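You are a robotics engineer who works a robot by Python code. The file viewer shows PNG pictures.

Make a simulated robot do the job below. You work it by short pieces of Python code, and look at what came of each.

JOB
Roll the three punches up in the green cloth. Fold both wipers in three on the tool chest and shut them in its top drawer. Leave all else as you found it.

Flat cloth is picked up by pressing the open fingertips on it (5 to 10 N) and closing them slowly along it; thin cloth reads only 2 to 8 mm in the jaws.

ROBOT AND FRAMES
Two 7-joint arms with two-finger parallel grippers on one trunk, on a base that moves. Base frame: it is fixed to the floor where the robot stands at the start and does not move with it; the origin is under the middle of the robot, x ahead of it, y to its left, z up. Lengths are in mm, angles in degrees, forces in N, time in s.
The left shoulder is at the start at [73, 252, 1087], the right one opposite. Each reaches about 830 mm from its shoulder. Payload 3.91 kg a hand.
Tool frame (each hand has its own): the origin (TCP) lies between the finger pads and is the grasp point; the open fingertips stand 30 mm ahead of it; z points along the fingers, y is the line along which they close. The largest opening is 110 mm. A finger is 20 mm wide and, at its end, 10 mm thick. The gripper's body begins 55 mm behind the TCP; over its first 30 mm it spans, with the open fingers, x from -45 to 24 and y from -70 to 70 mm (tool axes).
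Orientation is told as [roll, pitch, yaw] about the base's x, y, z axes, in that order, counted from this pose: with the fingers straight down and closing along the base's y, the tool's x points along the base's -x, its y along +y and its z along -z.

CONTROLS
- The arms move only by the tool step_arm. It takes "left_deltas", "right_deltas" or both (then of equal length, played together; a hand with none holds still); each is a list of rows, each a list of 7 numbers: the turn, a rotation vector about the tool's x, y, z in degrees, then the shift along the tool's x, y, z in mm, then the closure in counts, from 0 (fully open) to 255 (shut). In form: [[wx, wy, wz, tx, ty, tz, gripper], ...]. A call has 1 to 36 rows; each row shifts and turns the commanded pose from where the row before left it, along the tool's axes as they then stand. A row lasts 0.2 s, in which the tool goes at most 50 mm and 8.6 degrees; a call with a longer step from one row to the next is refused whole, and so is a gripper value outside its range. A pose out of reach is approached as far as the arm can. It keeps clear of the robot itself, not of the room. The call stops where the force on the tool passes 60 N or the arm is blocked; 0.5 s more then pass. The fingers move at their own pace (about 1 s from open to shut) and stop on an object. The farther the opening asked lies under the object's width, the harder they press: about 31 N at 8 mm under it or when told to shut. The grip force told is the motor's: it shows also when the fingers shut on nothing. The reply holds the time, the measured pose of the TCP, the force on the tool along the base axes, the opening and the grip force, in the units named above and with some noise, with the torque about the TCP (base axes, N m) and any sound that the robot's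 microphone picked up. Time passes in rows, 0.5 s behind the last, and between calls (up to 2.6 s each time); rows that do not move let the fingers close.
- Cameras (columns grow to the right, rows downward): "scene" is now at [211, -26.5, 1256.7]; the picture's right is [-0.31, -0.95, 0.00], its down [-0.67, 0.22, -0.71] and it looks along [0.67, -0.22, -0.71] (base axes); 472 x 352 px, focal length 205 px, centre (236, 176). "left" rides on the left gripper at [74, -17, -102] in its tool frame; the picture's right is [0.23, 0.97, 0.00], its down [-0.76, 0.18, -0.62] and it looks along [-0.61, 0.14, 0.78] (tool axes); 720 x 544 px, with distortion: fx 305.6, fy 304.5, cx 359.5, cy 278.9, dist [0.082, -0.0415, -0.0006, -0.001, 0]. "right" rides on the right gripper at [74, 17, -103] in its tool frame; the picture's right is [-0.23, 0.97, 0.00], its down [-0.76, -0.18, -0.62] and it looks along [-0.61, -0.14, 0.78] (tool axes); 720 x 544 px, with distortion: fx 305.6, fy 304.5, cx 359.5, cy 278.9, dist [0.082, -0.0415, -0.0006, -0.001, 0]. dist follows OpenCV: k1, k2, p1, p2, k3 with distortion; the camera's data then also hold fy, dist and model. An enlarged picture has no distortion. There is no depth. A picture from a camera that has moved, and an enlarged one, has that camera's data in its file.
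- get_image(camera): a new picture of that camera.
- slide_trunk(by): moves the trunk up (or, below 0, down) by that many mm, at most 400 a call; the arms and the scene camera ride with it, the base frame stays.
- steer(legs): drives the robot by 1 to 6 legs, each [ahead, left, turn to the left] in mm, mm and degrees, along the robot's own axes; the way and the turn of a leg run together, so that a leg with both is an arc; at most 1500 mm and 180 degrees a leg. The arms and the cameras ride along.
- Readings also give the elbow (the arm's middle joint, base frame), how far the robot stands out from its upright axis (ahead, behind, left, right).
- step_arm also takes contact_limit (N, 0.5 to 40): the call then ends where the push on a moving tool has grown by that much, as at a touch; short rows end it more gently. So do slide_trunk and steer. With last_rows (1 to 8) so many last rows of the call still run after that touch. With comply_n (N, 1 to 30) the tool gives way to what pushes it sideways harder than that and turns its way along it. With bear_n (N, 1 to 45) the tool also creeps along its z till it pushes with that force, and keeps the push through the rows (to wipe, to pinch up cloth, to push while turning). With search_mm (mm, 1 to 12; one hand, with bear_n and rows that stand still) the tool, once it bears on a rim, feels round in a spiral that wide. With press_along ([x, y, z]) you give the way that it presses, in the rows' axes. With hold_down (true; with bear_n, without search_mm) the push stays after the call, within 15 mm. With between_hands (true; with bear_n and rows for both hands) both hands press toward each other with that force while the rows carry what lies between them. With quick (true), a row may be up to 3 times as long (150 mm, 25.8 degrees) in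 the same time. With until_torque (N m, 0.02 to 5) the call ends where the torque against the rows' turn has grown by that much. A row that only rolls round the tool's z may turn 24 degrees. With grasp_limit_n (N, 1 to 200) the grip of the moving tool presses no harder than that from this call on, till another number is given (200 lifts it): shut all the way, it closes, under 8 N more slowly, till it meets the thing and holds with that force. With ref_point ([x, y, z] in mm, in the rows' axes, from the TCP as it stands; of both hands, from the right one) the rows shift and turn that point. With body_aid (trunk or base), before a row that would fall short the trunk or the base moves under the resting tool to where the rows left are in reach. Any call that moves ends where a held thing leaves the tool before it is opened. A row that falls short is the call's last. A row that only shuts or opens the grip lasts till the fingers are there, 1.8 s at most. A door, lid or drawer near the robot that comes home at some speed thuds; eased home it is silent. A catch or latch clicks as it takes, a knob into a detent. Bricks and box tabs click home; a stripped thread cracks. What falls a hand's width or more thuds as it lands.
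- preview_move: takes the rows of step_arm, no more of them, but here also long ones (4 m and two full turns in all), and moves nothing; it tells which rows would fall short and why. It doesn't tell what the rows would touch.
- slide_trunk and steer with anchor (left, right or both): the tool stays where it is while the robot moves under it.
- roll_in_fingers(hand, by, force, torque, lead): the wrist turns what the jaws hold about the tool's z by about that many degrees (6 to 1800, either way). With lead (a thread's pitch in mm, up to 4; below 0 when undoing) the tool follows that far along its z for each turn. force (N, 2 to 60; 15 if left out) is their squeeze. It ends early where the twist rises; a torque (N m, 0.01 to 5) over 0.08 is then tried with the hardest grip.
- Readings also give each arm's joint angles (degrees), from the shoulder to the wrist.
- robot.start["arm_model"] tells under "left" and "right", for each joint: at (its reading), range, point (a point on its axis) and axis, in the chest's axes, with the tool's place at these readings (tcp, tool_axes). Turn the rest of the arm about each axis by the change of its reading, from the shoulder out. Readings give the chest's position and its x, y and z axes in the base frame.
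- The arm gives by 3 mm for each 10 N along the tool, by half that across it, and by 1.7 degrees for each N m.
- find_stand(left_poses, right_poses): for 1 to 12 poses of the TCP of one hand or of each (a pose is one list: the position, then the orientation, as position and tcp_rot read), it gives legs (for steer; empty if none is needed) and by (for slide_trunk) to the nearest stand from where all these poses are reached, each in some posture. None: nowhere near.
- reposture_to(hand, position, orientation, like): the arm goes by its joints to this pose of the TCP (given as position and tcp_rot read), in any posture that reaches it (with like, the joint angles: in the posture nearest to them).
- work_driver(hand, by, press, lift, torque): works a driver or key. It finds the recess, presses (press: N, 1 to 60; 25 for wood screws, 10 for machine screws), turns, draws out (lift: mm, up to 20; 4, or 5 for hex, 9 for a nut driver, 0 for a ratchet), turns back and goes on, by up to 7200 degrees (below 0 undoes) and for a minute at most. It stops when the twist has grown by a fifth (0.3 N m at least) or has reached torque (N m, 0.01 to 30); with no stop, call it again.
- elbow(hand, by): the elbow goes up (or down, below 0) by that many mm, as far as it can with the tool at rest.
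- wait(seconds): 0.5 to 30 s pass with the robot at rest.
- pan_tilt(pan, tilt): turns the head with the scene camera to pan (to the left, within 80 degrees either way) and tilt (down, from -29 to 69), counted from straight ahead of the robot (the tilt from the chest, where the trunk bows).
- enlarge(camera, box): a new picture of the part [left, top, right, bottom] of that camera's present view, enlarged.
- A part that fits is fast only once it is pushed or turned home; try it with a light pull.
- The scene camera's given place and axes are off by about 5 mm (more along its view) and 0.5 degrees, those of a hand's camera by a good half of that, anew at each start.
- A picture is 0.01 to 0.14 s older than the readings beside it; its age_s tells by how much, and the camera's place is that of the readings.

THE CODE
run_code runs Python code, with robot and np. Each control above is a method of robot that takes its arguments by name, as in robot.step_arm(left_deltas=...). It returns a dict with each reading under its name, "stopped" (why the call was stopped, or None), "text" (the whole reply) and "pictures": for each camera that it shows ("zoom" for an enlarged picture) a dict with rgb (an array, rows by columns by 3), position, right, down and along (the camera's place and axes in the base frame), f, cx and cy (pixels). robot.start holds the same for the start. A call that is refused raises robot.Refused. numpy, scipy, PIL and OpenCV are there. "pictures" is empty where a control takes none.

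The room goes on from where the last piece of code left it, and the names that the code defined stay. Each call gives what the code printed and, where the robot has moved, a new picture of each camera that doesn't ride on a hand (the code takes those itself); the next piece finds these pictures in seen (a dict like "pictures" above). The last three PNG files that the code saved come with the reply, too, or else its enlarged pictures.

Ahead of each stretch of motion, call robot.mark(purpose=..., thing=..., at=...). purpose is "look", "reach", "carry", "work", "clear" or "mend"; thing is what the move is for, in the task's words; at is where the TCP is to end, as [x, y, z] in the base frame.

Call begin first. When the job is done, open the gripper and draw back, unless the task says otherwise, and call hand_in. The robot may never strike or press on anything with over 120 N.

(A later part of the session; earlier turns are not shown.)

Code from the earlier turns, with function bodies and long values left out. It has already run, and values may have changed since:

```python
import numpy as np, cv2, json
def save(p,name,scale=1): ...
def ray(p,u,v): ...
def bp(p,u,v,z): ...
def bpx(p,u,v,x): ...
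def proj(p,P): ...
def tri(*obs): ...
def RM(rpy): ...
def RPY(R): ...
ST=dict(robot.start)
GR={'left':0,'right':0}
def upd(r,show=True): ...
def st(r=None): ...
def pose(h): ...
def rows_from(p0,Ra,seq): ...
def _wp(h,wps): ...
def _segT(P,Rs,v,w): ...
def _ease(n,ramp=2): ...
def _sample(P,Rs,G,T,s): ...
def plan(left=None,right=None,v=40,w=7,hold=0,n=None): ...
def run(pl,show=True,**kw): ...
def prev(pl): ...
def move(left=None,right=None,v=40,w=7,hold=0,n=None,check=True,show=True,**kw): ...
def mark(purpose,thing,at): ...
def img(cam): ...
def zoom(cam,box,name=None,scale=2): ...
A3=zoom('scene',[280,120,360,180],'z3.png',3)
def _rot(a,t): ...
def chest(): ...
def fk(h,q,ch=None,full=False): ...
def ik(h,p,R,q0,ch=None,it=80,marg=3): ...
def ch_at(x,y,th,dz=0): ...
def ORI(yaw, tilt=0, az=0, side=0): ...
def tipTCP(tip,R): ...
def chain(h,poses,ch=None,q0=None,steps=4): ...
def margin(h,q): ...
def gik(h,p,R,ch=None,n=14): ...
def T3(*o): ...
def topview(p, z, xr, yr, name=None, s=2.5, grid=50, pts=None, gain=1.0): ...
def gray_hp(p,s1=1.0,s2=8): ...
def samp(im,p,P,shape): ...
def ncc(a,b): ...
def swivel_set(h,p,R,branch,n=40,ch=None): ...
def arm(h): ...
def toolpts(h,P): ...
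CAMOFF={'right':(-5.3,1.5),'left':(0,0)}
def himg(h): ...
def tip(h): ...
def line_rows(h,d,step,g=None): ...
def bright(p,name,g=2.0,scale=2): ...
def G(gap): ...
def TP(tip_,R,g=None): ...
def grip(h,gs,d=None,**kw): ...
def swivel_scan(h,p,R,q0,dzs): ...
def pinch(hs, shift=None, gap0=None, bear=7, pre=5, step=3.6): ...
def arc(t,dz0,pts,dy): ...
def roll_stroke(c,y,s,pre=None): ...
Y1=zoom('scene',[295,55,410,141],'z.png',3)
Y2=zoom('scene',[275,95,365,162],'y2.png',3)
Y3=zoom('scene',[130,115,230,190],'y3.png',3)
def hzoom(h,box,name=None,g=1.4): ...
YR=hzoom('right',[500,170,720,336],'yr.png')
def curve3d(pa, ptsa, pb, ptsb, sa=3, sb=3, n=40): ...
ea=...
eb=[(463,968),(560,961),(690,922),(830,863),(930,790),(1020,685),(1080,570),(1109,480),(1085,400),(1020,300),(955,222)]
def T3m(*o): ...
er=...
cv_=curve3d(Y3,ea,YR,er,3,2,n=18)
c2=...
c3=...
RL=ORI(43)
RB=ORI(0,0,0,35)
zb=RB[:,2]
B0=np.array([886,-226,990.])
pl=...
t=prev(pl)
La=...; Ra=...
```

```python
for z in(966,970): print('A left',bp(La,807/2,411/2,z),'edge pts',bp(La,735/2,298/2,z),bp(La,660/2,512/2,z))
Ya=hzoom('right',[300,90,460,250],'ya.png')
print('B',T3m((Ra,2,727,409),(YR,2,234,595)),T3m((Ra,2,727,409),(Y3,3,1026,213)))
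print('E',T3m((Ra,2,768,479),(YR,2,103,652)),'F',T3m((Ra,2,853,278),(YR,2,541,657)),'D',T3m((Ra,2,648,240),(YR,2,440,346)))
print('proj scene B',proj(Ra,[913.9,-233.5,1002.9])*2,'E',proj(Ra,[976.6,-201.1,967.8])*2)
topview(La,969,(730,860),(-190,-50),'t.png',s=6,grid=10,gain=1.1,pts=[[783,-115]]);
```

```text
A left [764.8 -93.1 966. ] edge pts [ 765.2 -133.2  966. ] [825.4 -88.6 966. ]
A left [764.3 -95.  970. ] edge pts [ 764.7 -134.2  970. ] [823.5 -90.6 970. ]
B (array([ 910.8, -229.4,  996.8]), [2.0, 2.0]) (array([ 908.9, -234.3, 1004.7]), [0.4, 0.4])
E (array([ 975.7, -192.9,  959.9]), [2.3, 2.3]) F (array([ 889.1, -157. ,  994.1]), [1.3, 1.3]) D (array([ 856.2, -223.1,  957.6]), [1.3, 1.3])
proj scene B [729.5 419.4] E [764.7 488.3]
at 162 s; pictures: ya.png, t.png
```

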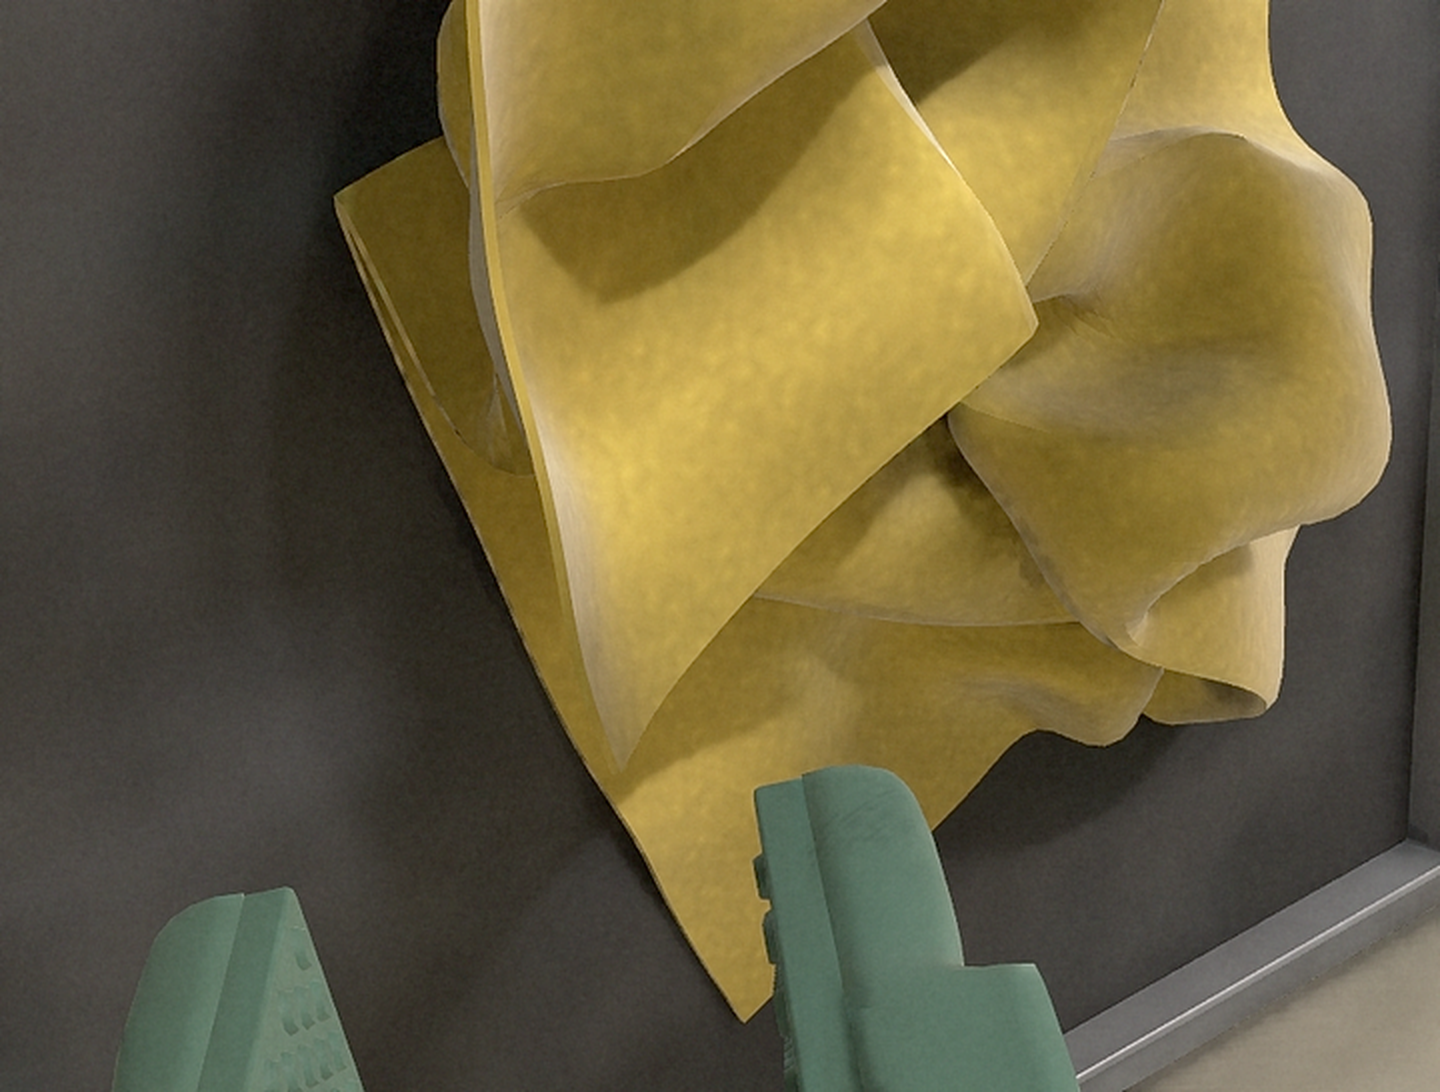

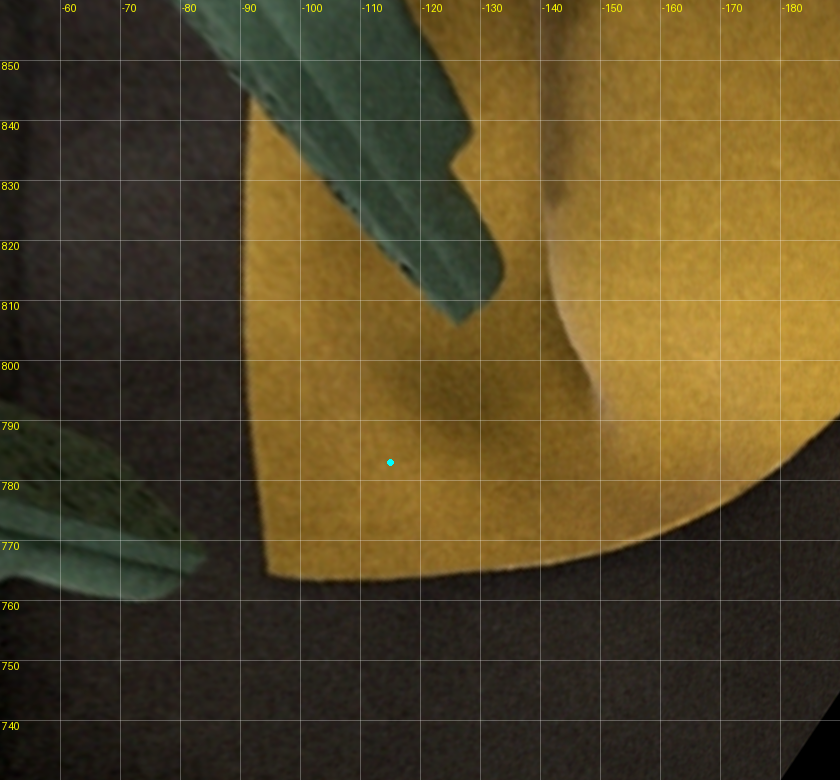

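```python
RL=ORI(47)
B0=np.array([889,-223,986.])
r=move(left=[TP([787.8,-116.3,973],RL,G(37))],right=[TP(B0-48*zb,RB,G(32))],v=14)
r=pinch(['left'],shift={'left':[8,-7.5,0]})
print(tip('left'))
Lb=hzoom('left',[260,120,460,270],'l.png',1.2);Rb=himg('right');bright(Rb,'r.png',1.5)
```

```text
t=163.5 stop=None
 L p=[788.4, -116.6, 1002.9] r=[0.1, 0.0, 47.1] F=[0.2, 0.4, 0.1] gap=36.7 gf=0.0
 R p=[888.9, -268.2, 1049.9] r=[35.1, -0.2, 0.1] F=[0.1, -0.3, -0.2] gap=30.7 gf=0.1
t=167.1 stop=None
 L p=[796.4, -123.3, 995.7] r=[-0.2, -0.2, 47.3] F=[-0.6, 1.4, 6.7] gap=2.6 gf=11.1
 R p=[888.6, -267.5, 1049.9] r=[34.7, 0.3, 0.1] F=[0.2, 0.1, -0.3] gap=30.7 gf=0.1
[ 796.5 -123.3  965.7]
at 167 s; pictures: scene, l.png, r.png
```

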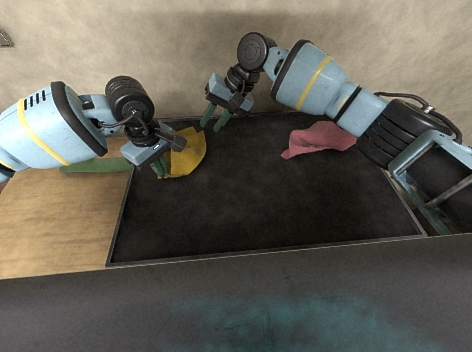

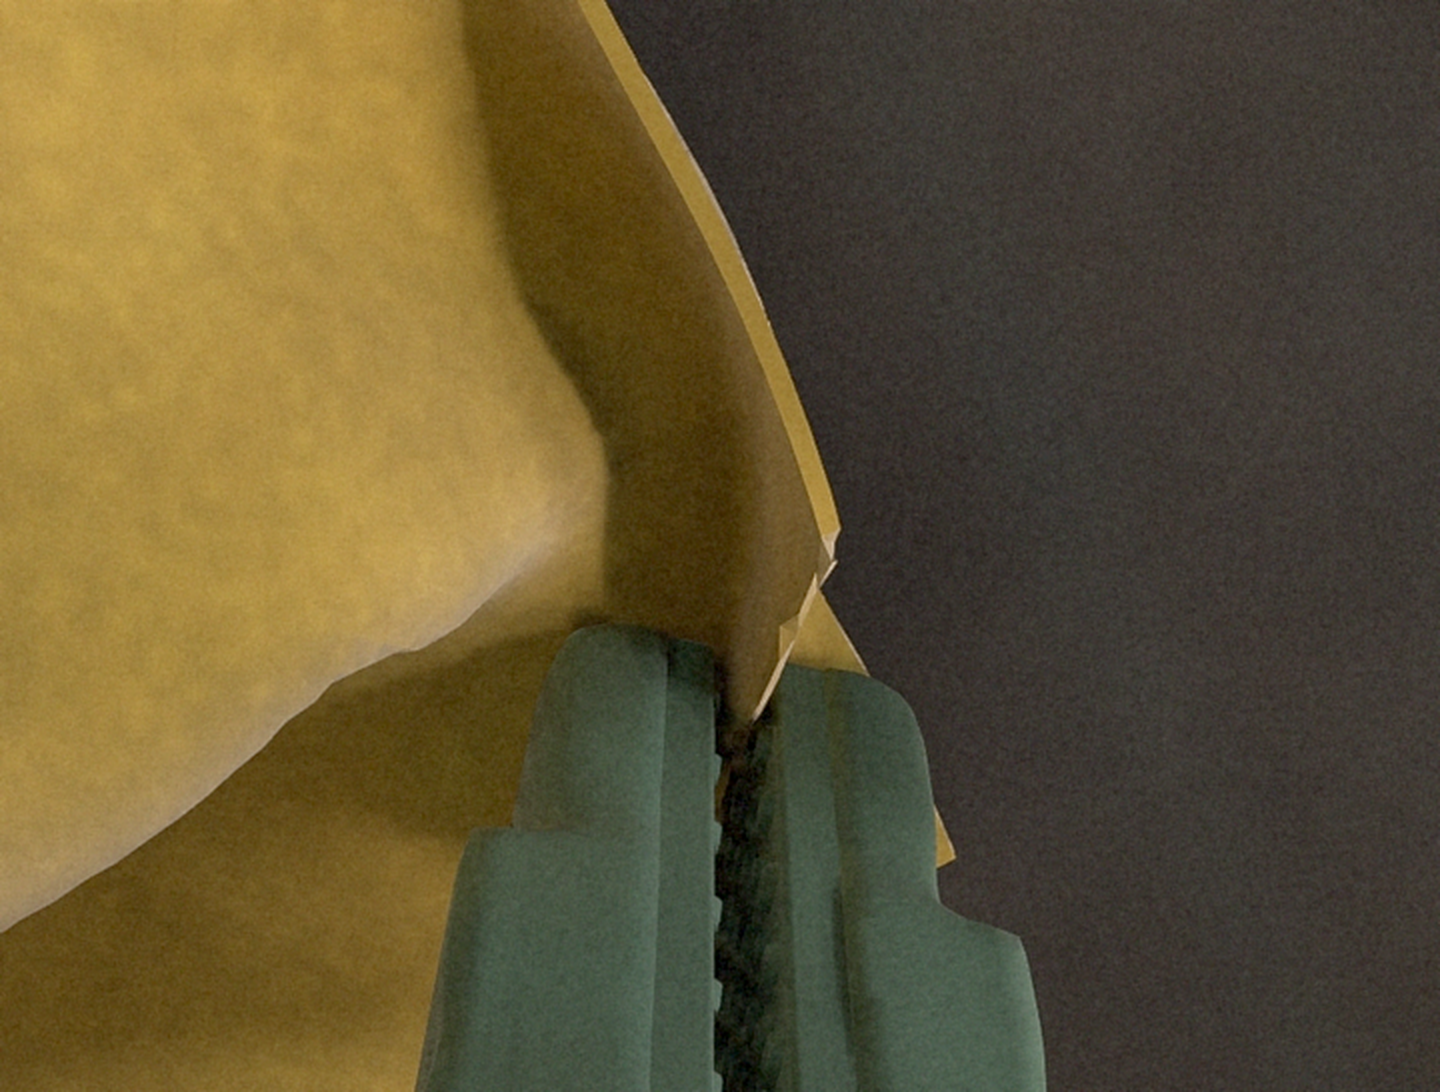

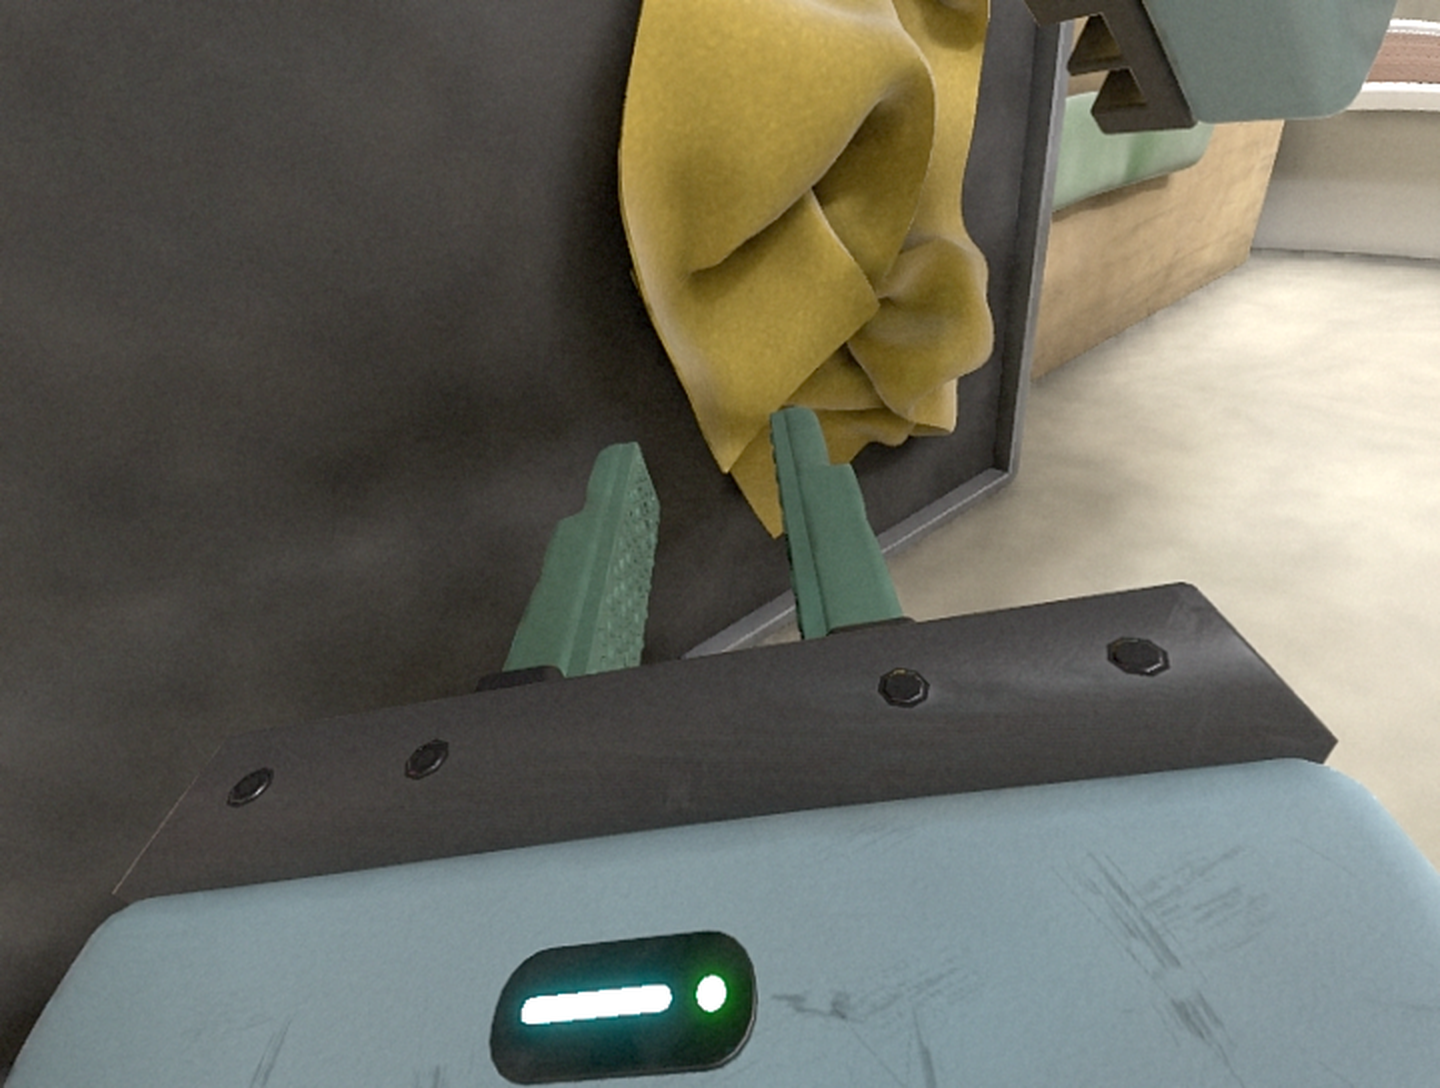

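```python
print('E',T3m((Ra,2,768,479),(Rb,2,778,538)),'B',T3m((Ra,2,727,409),(Rb,2,725,471)),'F',T3m((Ra,2,853,278),(Rb,2,879,303)))
Y4=zoom('scene',[150,110,230,170],'y4.png',3)
Yb=hzoom('right',[290,110,450,270],'ya.png')
print(prev(plan(right=[TP(B0,RB,G(32))],v=10)))
```

```text
E (array([ 974.3, -196.6,  965.5]), [0.0, 0.0]) B (array([ 915.4, -227.2,  990.8]), [0.8, 0.8]) F (array([ 910.5, -107.1,  942. ]), [0.7, 0.7])
every row is in reach
at 167 s; pictures: scene, y4.png, ya.png
```

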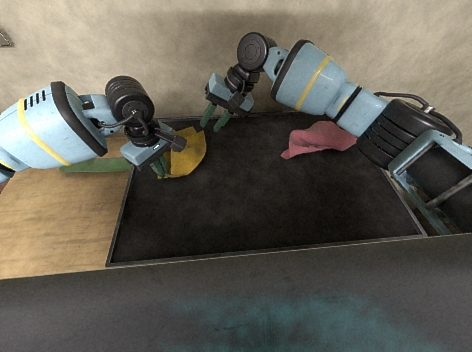

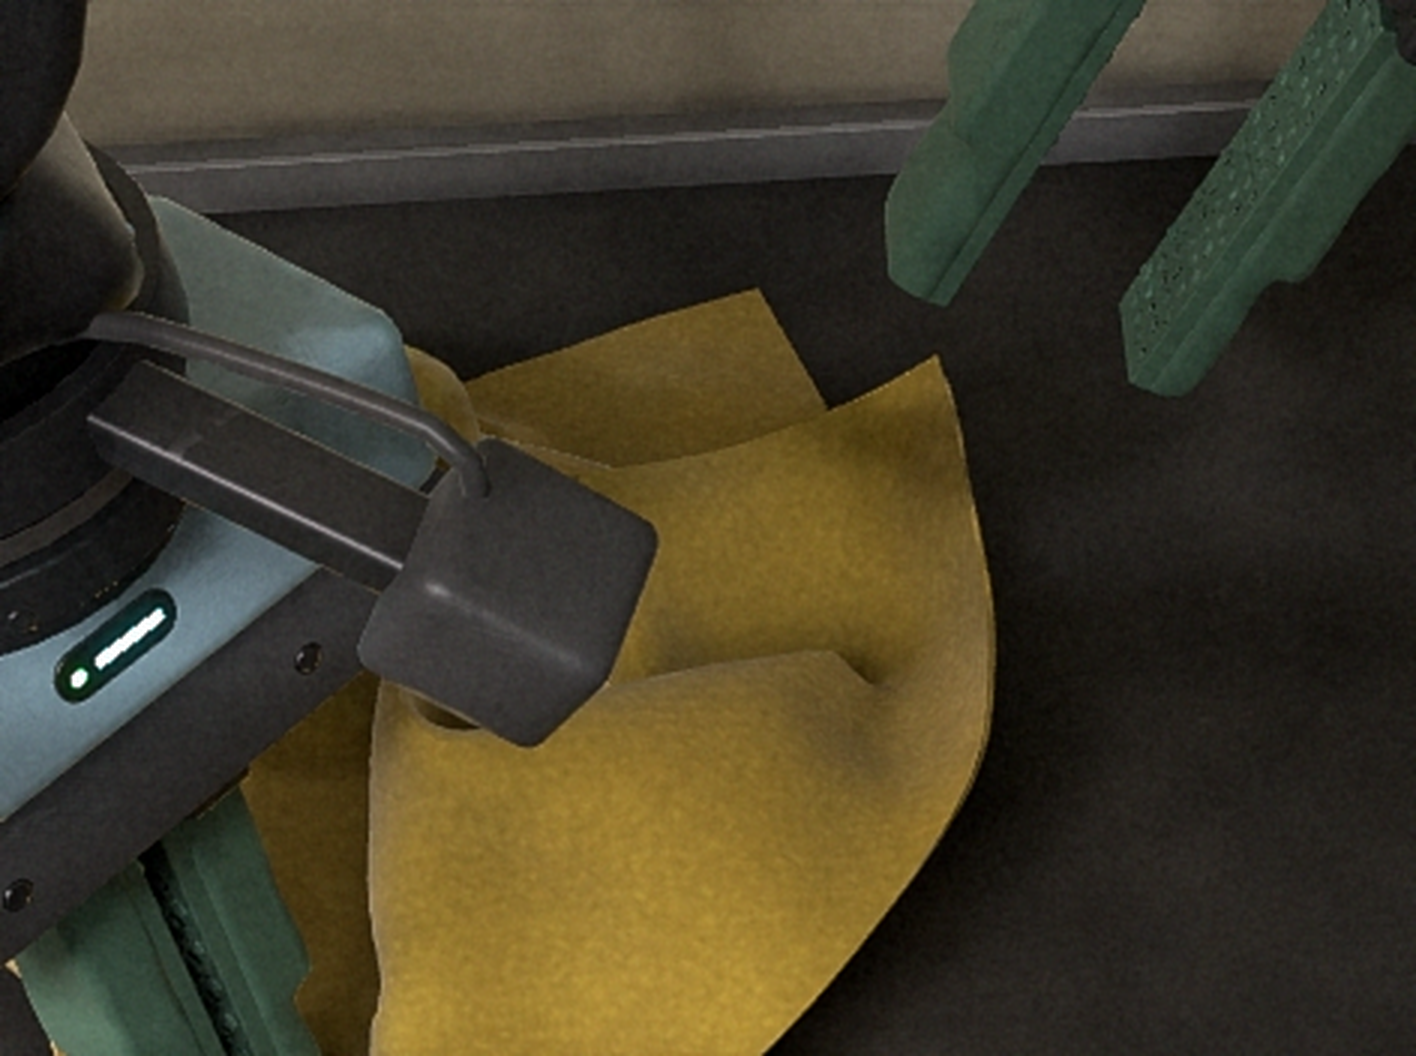

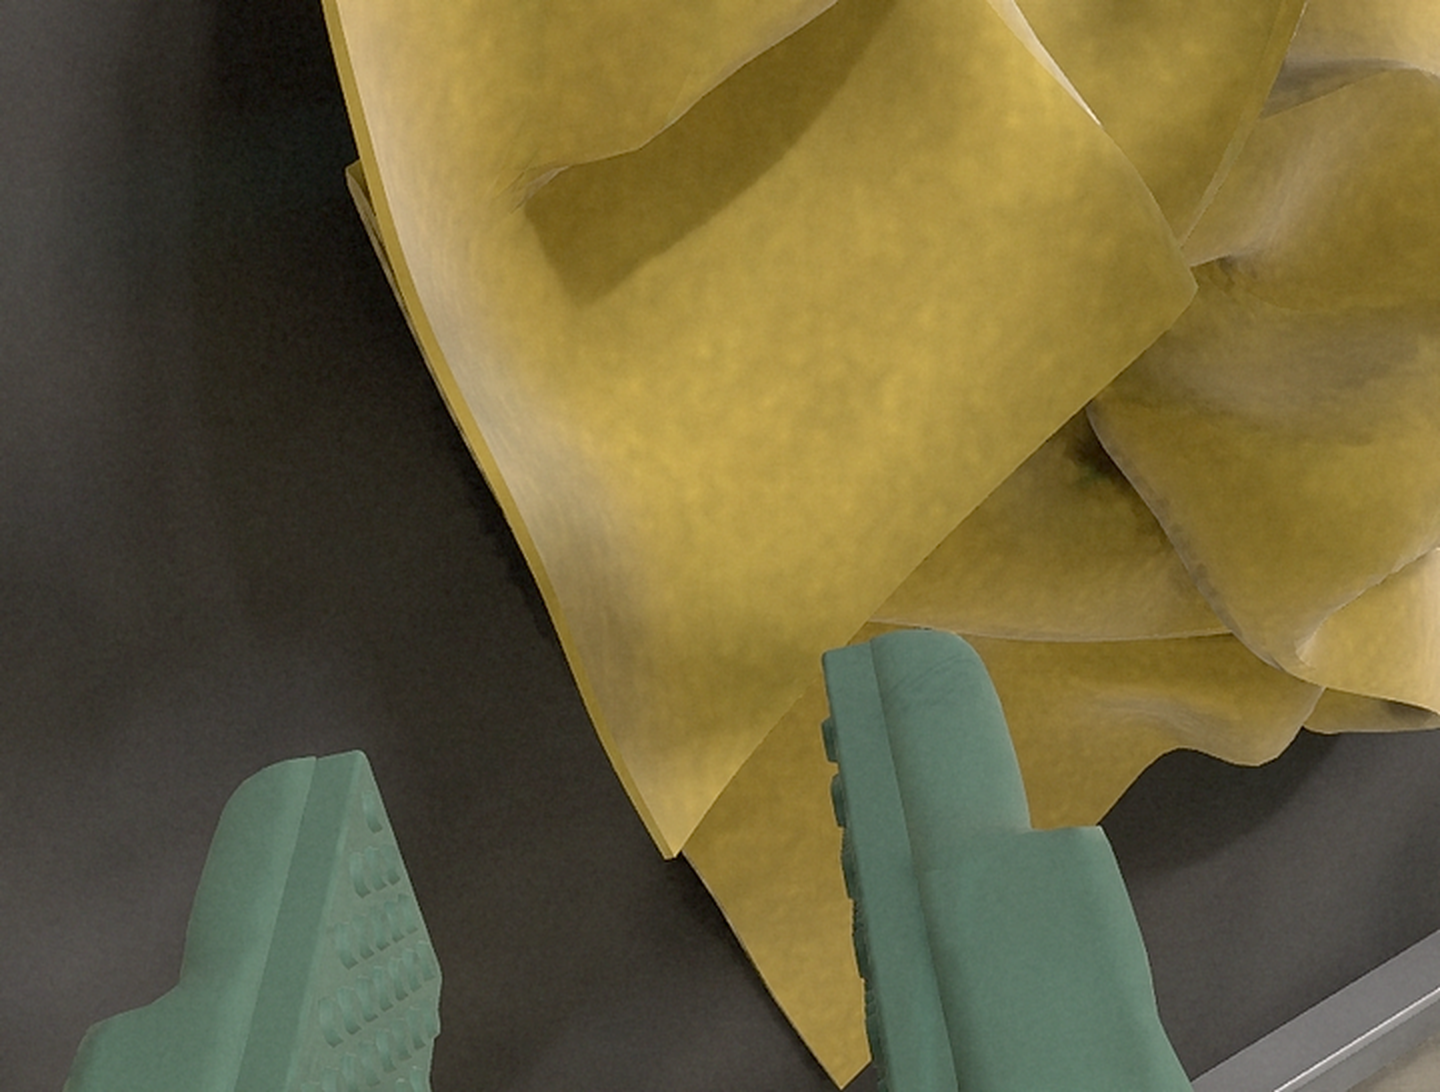

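```python
print(GR, tip('left'), tip('right'))
```

```text
{'left': 255, 'right': 182.0} [ 796.5 -123.3  965.7] [ 888.4 -250.4 1025.2]
at 167 s; pictures: none, as the robot has not moved
```

```python
S0=img('scene');save(S0,'S0.png',2)
Y5=zoom('scene',[130,90,270,195],'Y5.png',3)
R5=himg('right');bright(R5,'R5.png',1.4)
print(Y5['rgb'].shape,Y5['f'])
print(T3m((Yb,2,670,856),(Y4,3,937,354)))
print(proj(S0,np.array([[912,-236,1000],[760,-87,965],[934,-69,965],[977,-201,965]])))
```

```text
(352, 472, 3) 686.8
(array([ 905.1, -236.7, 1007.6]), [0.6, 0.6])
[[203.1 130.7]
 [150.  185.6]
 [150.  139.7]
 [192.9 126.6]]
at 167 s; pictures: S0.png, Y5.png, R5.png
```

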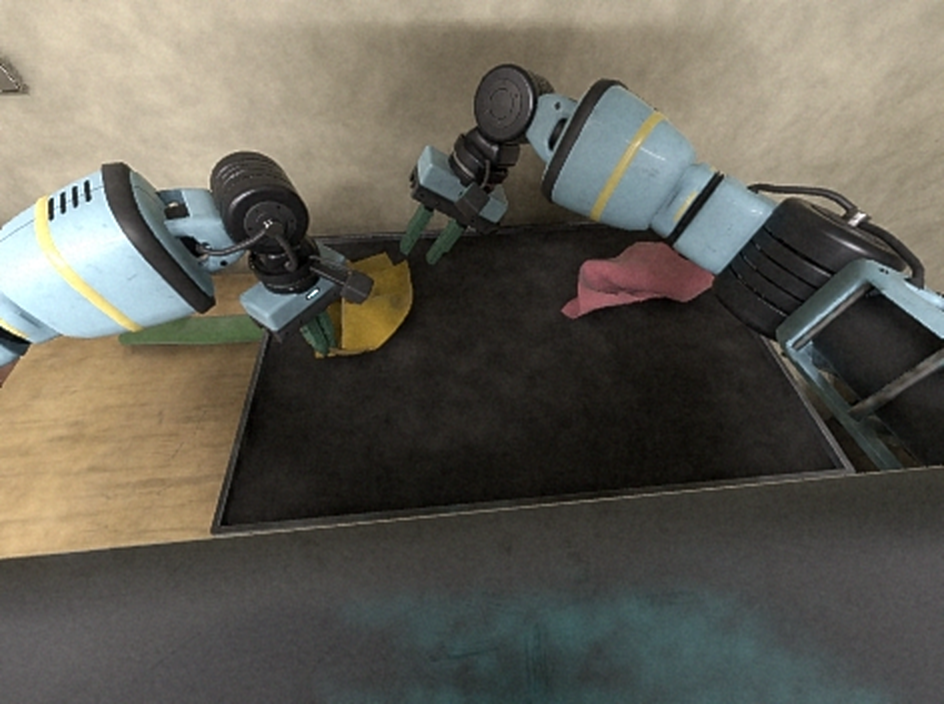

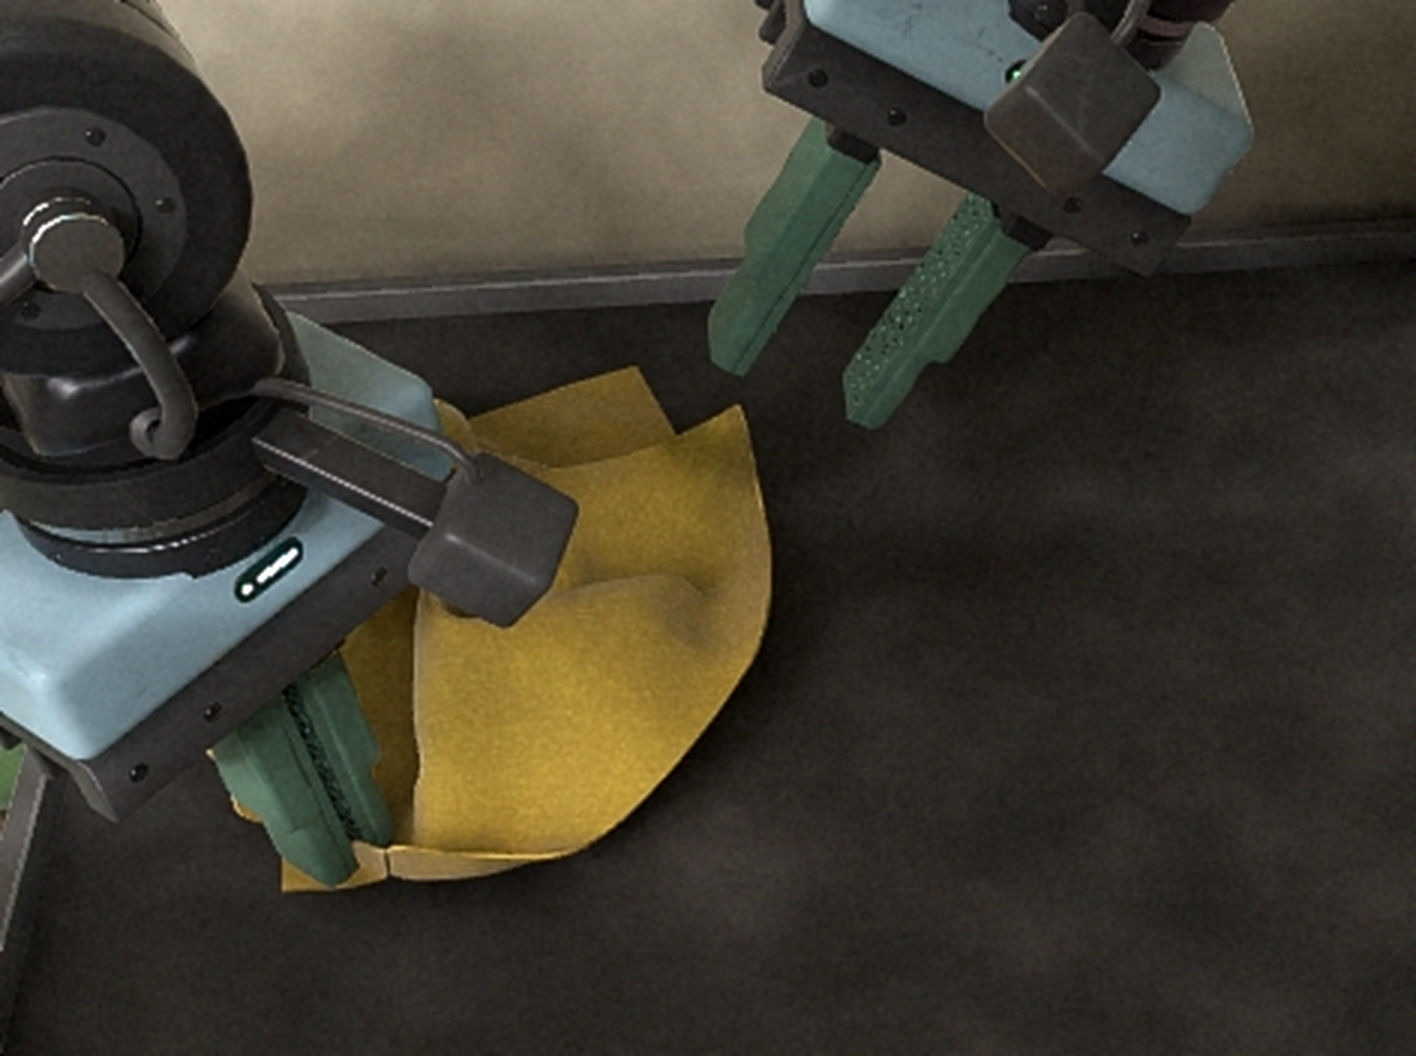

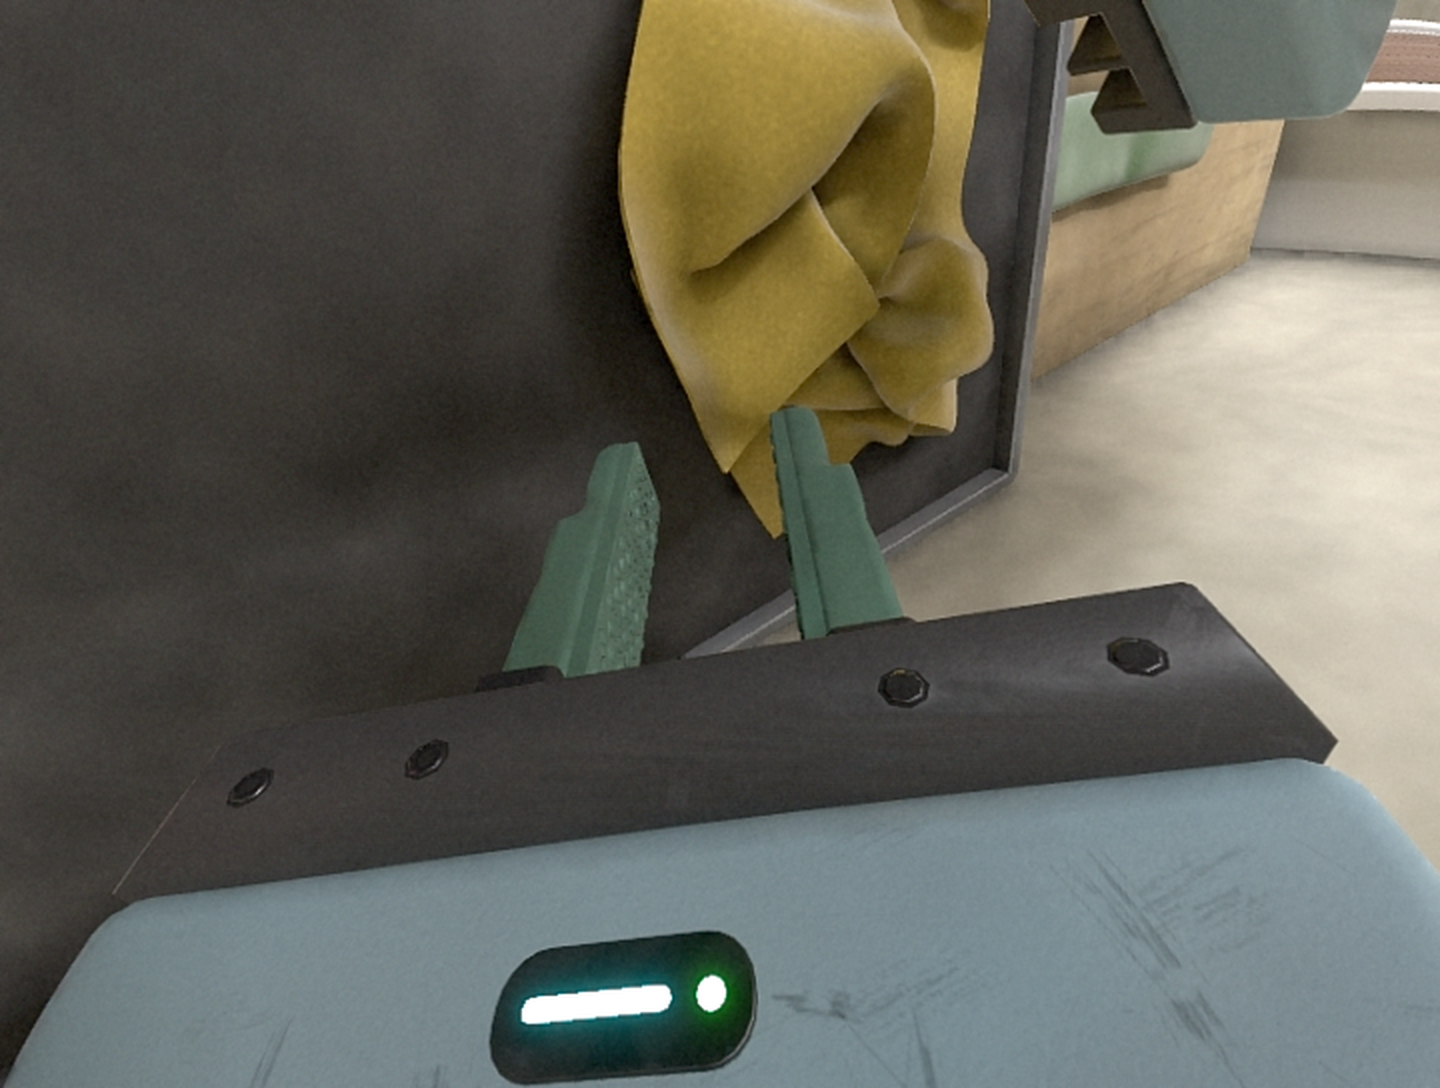

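```python
print(T3m((R5,2,728,471),(Y5,3,740,405)))
p,R=pose('right');g=ST['right_finger_gap']
for sy in(1,-1):
  for sx in(1,-1):
    for t in (0,10):
      q=p+R@np.array([10*sx,sy*(g/2+t),30]);print(sy,sx,t,q.round(1),(proj(Y5,q[None])[0]*3).round(),(proj(R5,q[None])[0]*2).round())
```

```text
(array([ 904. , -236.8, 1008.5]), [0.0, 0.0])
1 1 0 [ 878.5 -237.8 1034. ] 736.0 765.0
1 1 10 [ 878.5 -229.6 1039.7] 702.0 808.0
1 -1 0 [ 898.5 -237.8 1033.9] 732.0 778.0
1 -1 10 [ 898.5 -229.6 1039.6] 700.0 817.0
-1 1 0 [ 878.4 -263.1 1016.6] 835.0 639.0
-1 1 10 [ 878.4 -271.3 1010.9] 866.0 599.0
-1 -1 0 [ 898.4 -263.  1016.4] 830.0 662.0
-1 -1 10 [ 898.4 -271.2 1010.8] 860.0 625.0
at 167 s; pictures: none, as the robot has not moved
```

```python
for sy in(1,-1):
  for sx in(1,-1):
    for t in (0,10):
      q=p+R@np.array([10*sx,sy*(g/2+t),30]);print(sy,sx,t,q.round(1),(proj(Y5,q)*3).round(),(proj(R5,q)*2).round())
Y6=zoom('scene',[180,105,240,150],'Y6.png',3)
R6=hzoom('right',[270,130,470,281],'R6.png')
```

```text
1 1 0 [ 878.5 -237.8 1034. ] [736. 395.] [765. 412.]
1 1 10 [ 878.5 -229.6 1039.7] [702. 382.] [808. 403.]
1 -1 0 [ 898.5 -237.8 1033.9] [732. 347.] [778. 484.]
1 -1 10 [ 898.5 -229.6 1039.6] [700. 334.] [817. 476.]
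-1 1 0 [ 878.4 -263.1 1016.6] [835. 435.] [639. 439.]
-1 1 10 [ 878.4 -271.3 1010.9] [866. 448.] [599. 447.]
-1 -1 0 [ 898.4 -263.  1016.4] [830. 388.] [662. 507.]
-1 -1 10 [ 898.4 -271.2 1010.8] [860. 401.] [625. 514.]
at 167 s; pictures: Y6.png, R6.png
```

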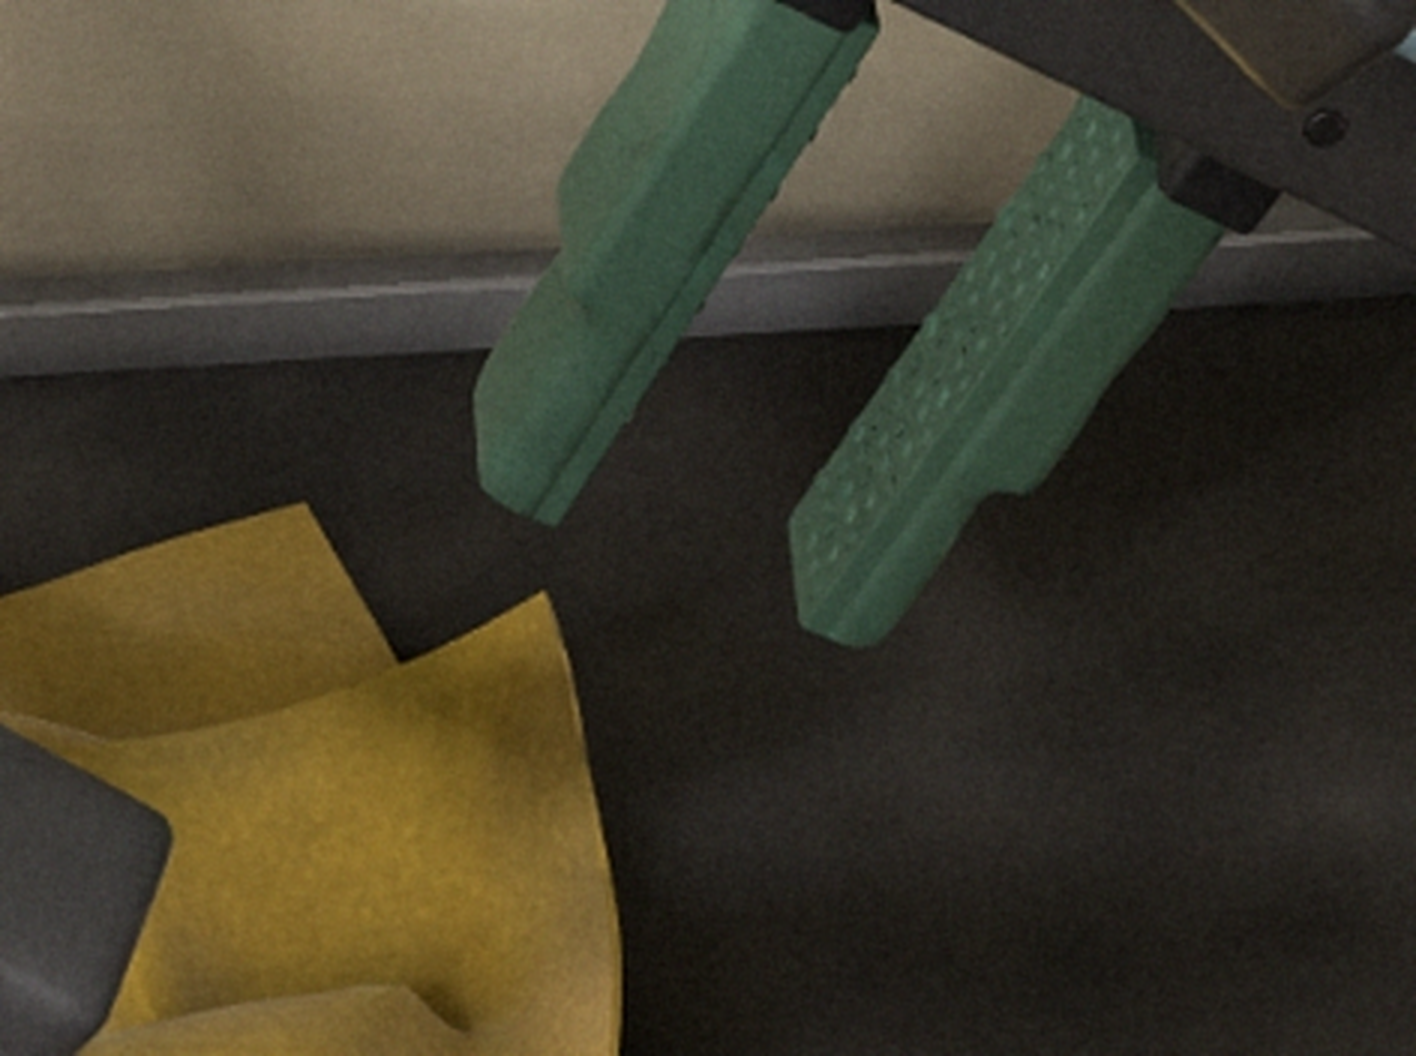

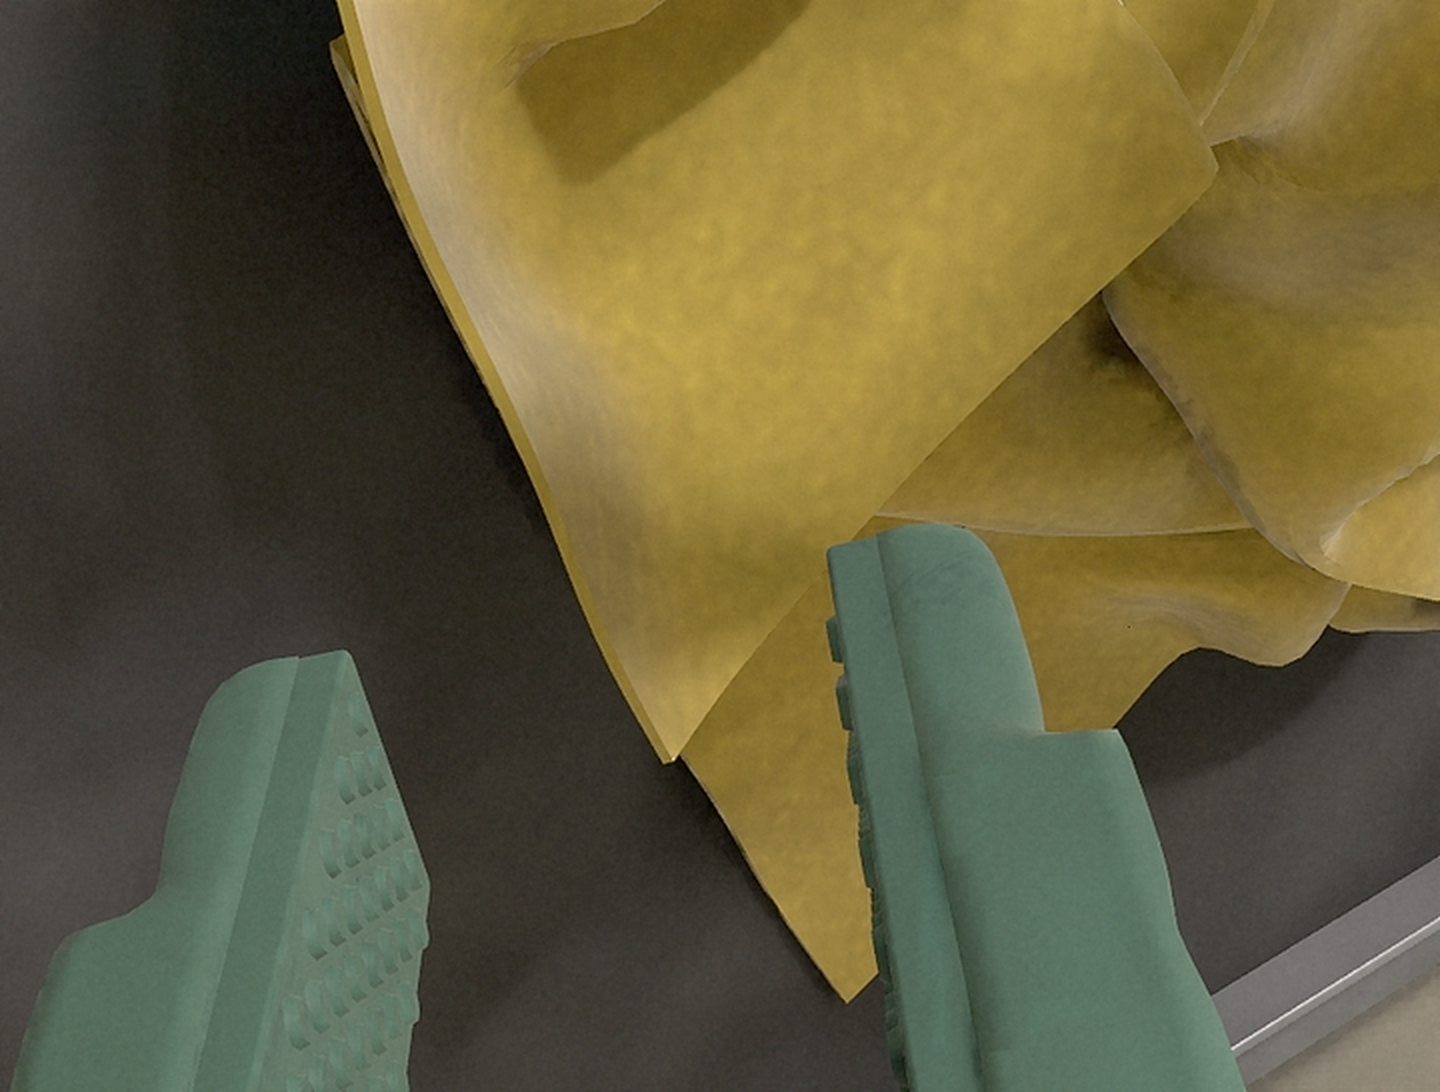

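```python
Bq,e=T3m((R5,2,728,471),(Y5,3,730,423));print(Bq,e,R.T@(Bq-p))
# edge points by epipolar matching
import itertools
eY=np.array([(740,405),(749,428),(757,470),(768,520),(772,570),(769,620),(755,660),(720,712),(660,785),(590,848)])+[-10,18]
eR=np.array([(728,471),(706,430),(690,388),(665,340),(640,290),(626,235),(619,175),(623,110),(632,50),(642,0)])
def dens(E,n=30):
    return np.concatenate([np.linspace(E[i],E[i+1],n,endpoint=False) for i in range(len(E)-1)])
dY=dens(eY)
for q in eR:
    best=min(((sum(T3m((R5,2,*q),(Y5,3,*y))[1]),i) for i,y in enumerate(dY)))
    X=T3m((R5,2,*q),(Y5,3,*dY[best[1]]))[0];print(q,dY[best[1]].round(),X,(R.T@(X-p)).round(1))
```

```text
[ 909.5 -232.2  998.5] [1.1, 1.1] [-21.2  -0.2  62.2]
[728 471] [730. 423.] [ 909.5 -232.2  998.5] [-21.2  -0.2  62.2]
[706 430] [740. 453.] [ 894.1 -235.4  999.1] [-5.8 -2.5 60. ]
[690 388] [747. 487.] [ 880.8 -236.5  998.3] [ 7.5 -3.9 60.1]
[665 340] [756. 530.] [ 867.4 -238.   994.2] [20.8 -7.5 62.7]
[640 290] [761. 576.] [ 855.3 -238.   987.8] [ 33.  -11.2  68. ]
[626 235] [760. 613.] [ 842.6 -236.9  986.4] [ 45.6 -11.1  69.9]
[619 175] [759. 636.] [ 830.1 -236.4  990.4] [58.1 -8.4 66.9]
[623 110] [759. 636.] [ 818.8 -237.4 1002.4] [69.5 -2.4 56.6]
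[632  50] [760. 630.] [ 810.7 -238.4 1013.7] [77.7  3.2 46.8]
[642   0] [760. 621.] [ 805.2 -239.3 1022.5] [83.2  7.4 39. ]
at 167 s; pictures: none, as the robot has not moved
```

```python
B0=np.array([890.5,-224.5,985.5])
mark('reach','yellow wiper',tipTCP(B0,RB))
move(right=[TP(B0,RB,G(24))],v=16)
r=grip('right',[255],d=[0.05,0,0])
R7=himg('right');bright(R7,'R7.png',1.4)
Y7=zoom('scene',[130,90,270,195],'Y7.png',3)
```

```text
t=168.6 stop=None
 L p=[796.5, -123.3, 995.7] r=[-0.3, -0.2, 47.3] F=[-0.6, 1.0, 6.4] gap=2.6 gf=11.4
 R p=[890.9, -241.8, 1010.4] r=[35.1, -0.2, -0.1] F=[0.1, -0.2, 0.0] gap=23.9 gf=0.0
t=169.3 stop=None
 L p=[796.4, -123.3, 995.7] r=[-0.3, -0.2, 47.3] F=[-0.7, 1.1, 6.6] gap=2.6 gf=11.0
 R p=[890.5, -241.8, 1010.7] r=[35.1, -0.2, -0.1] F=[0.0, -0.3, 0.0] gap=1.8 gf=31.3
at 169 s; pictures: scene, R7.png, Y7.png
```

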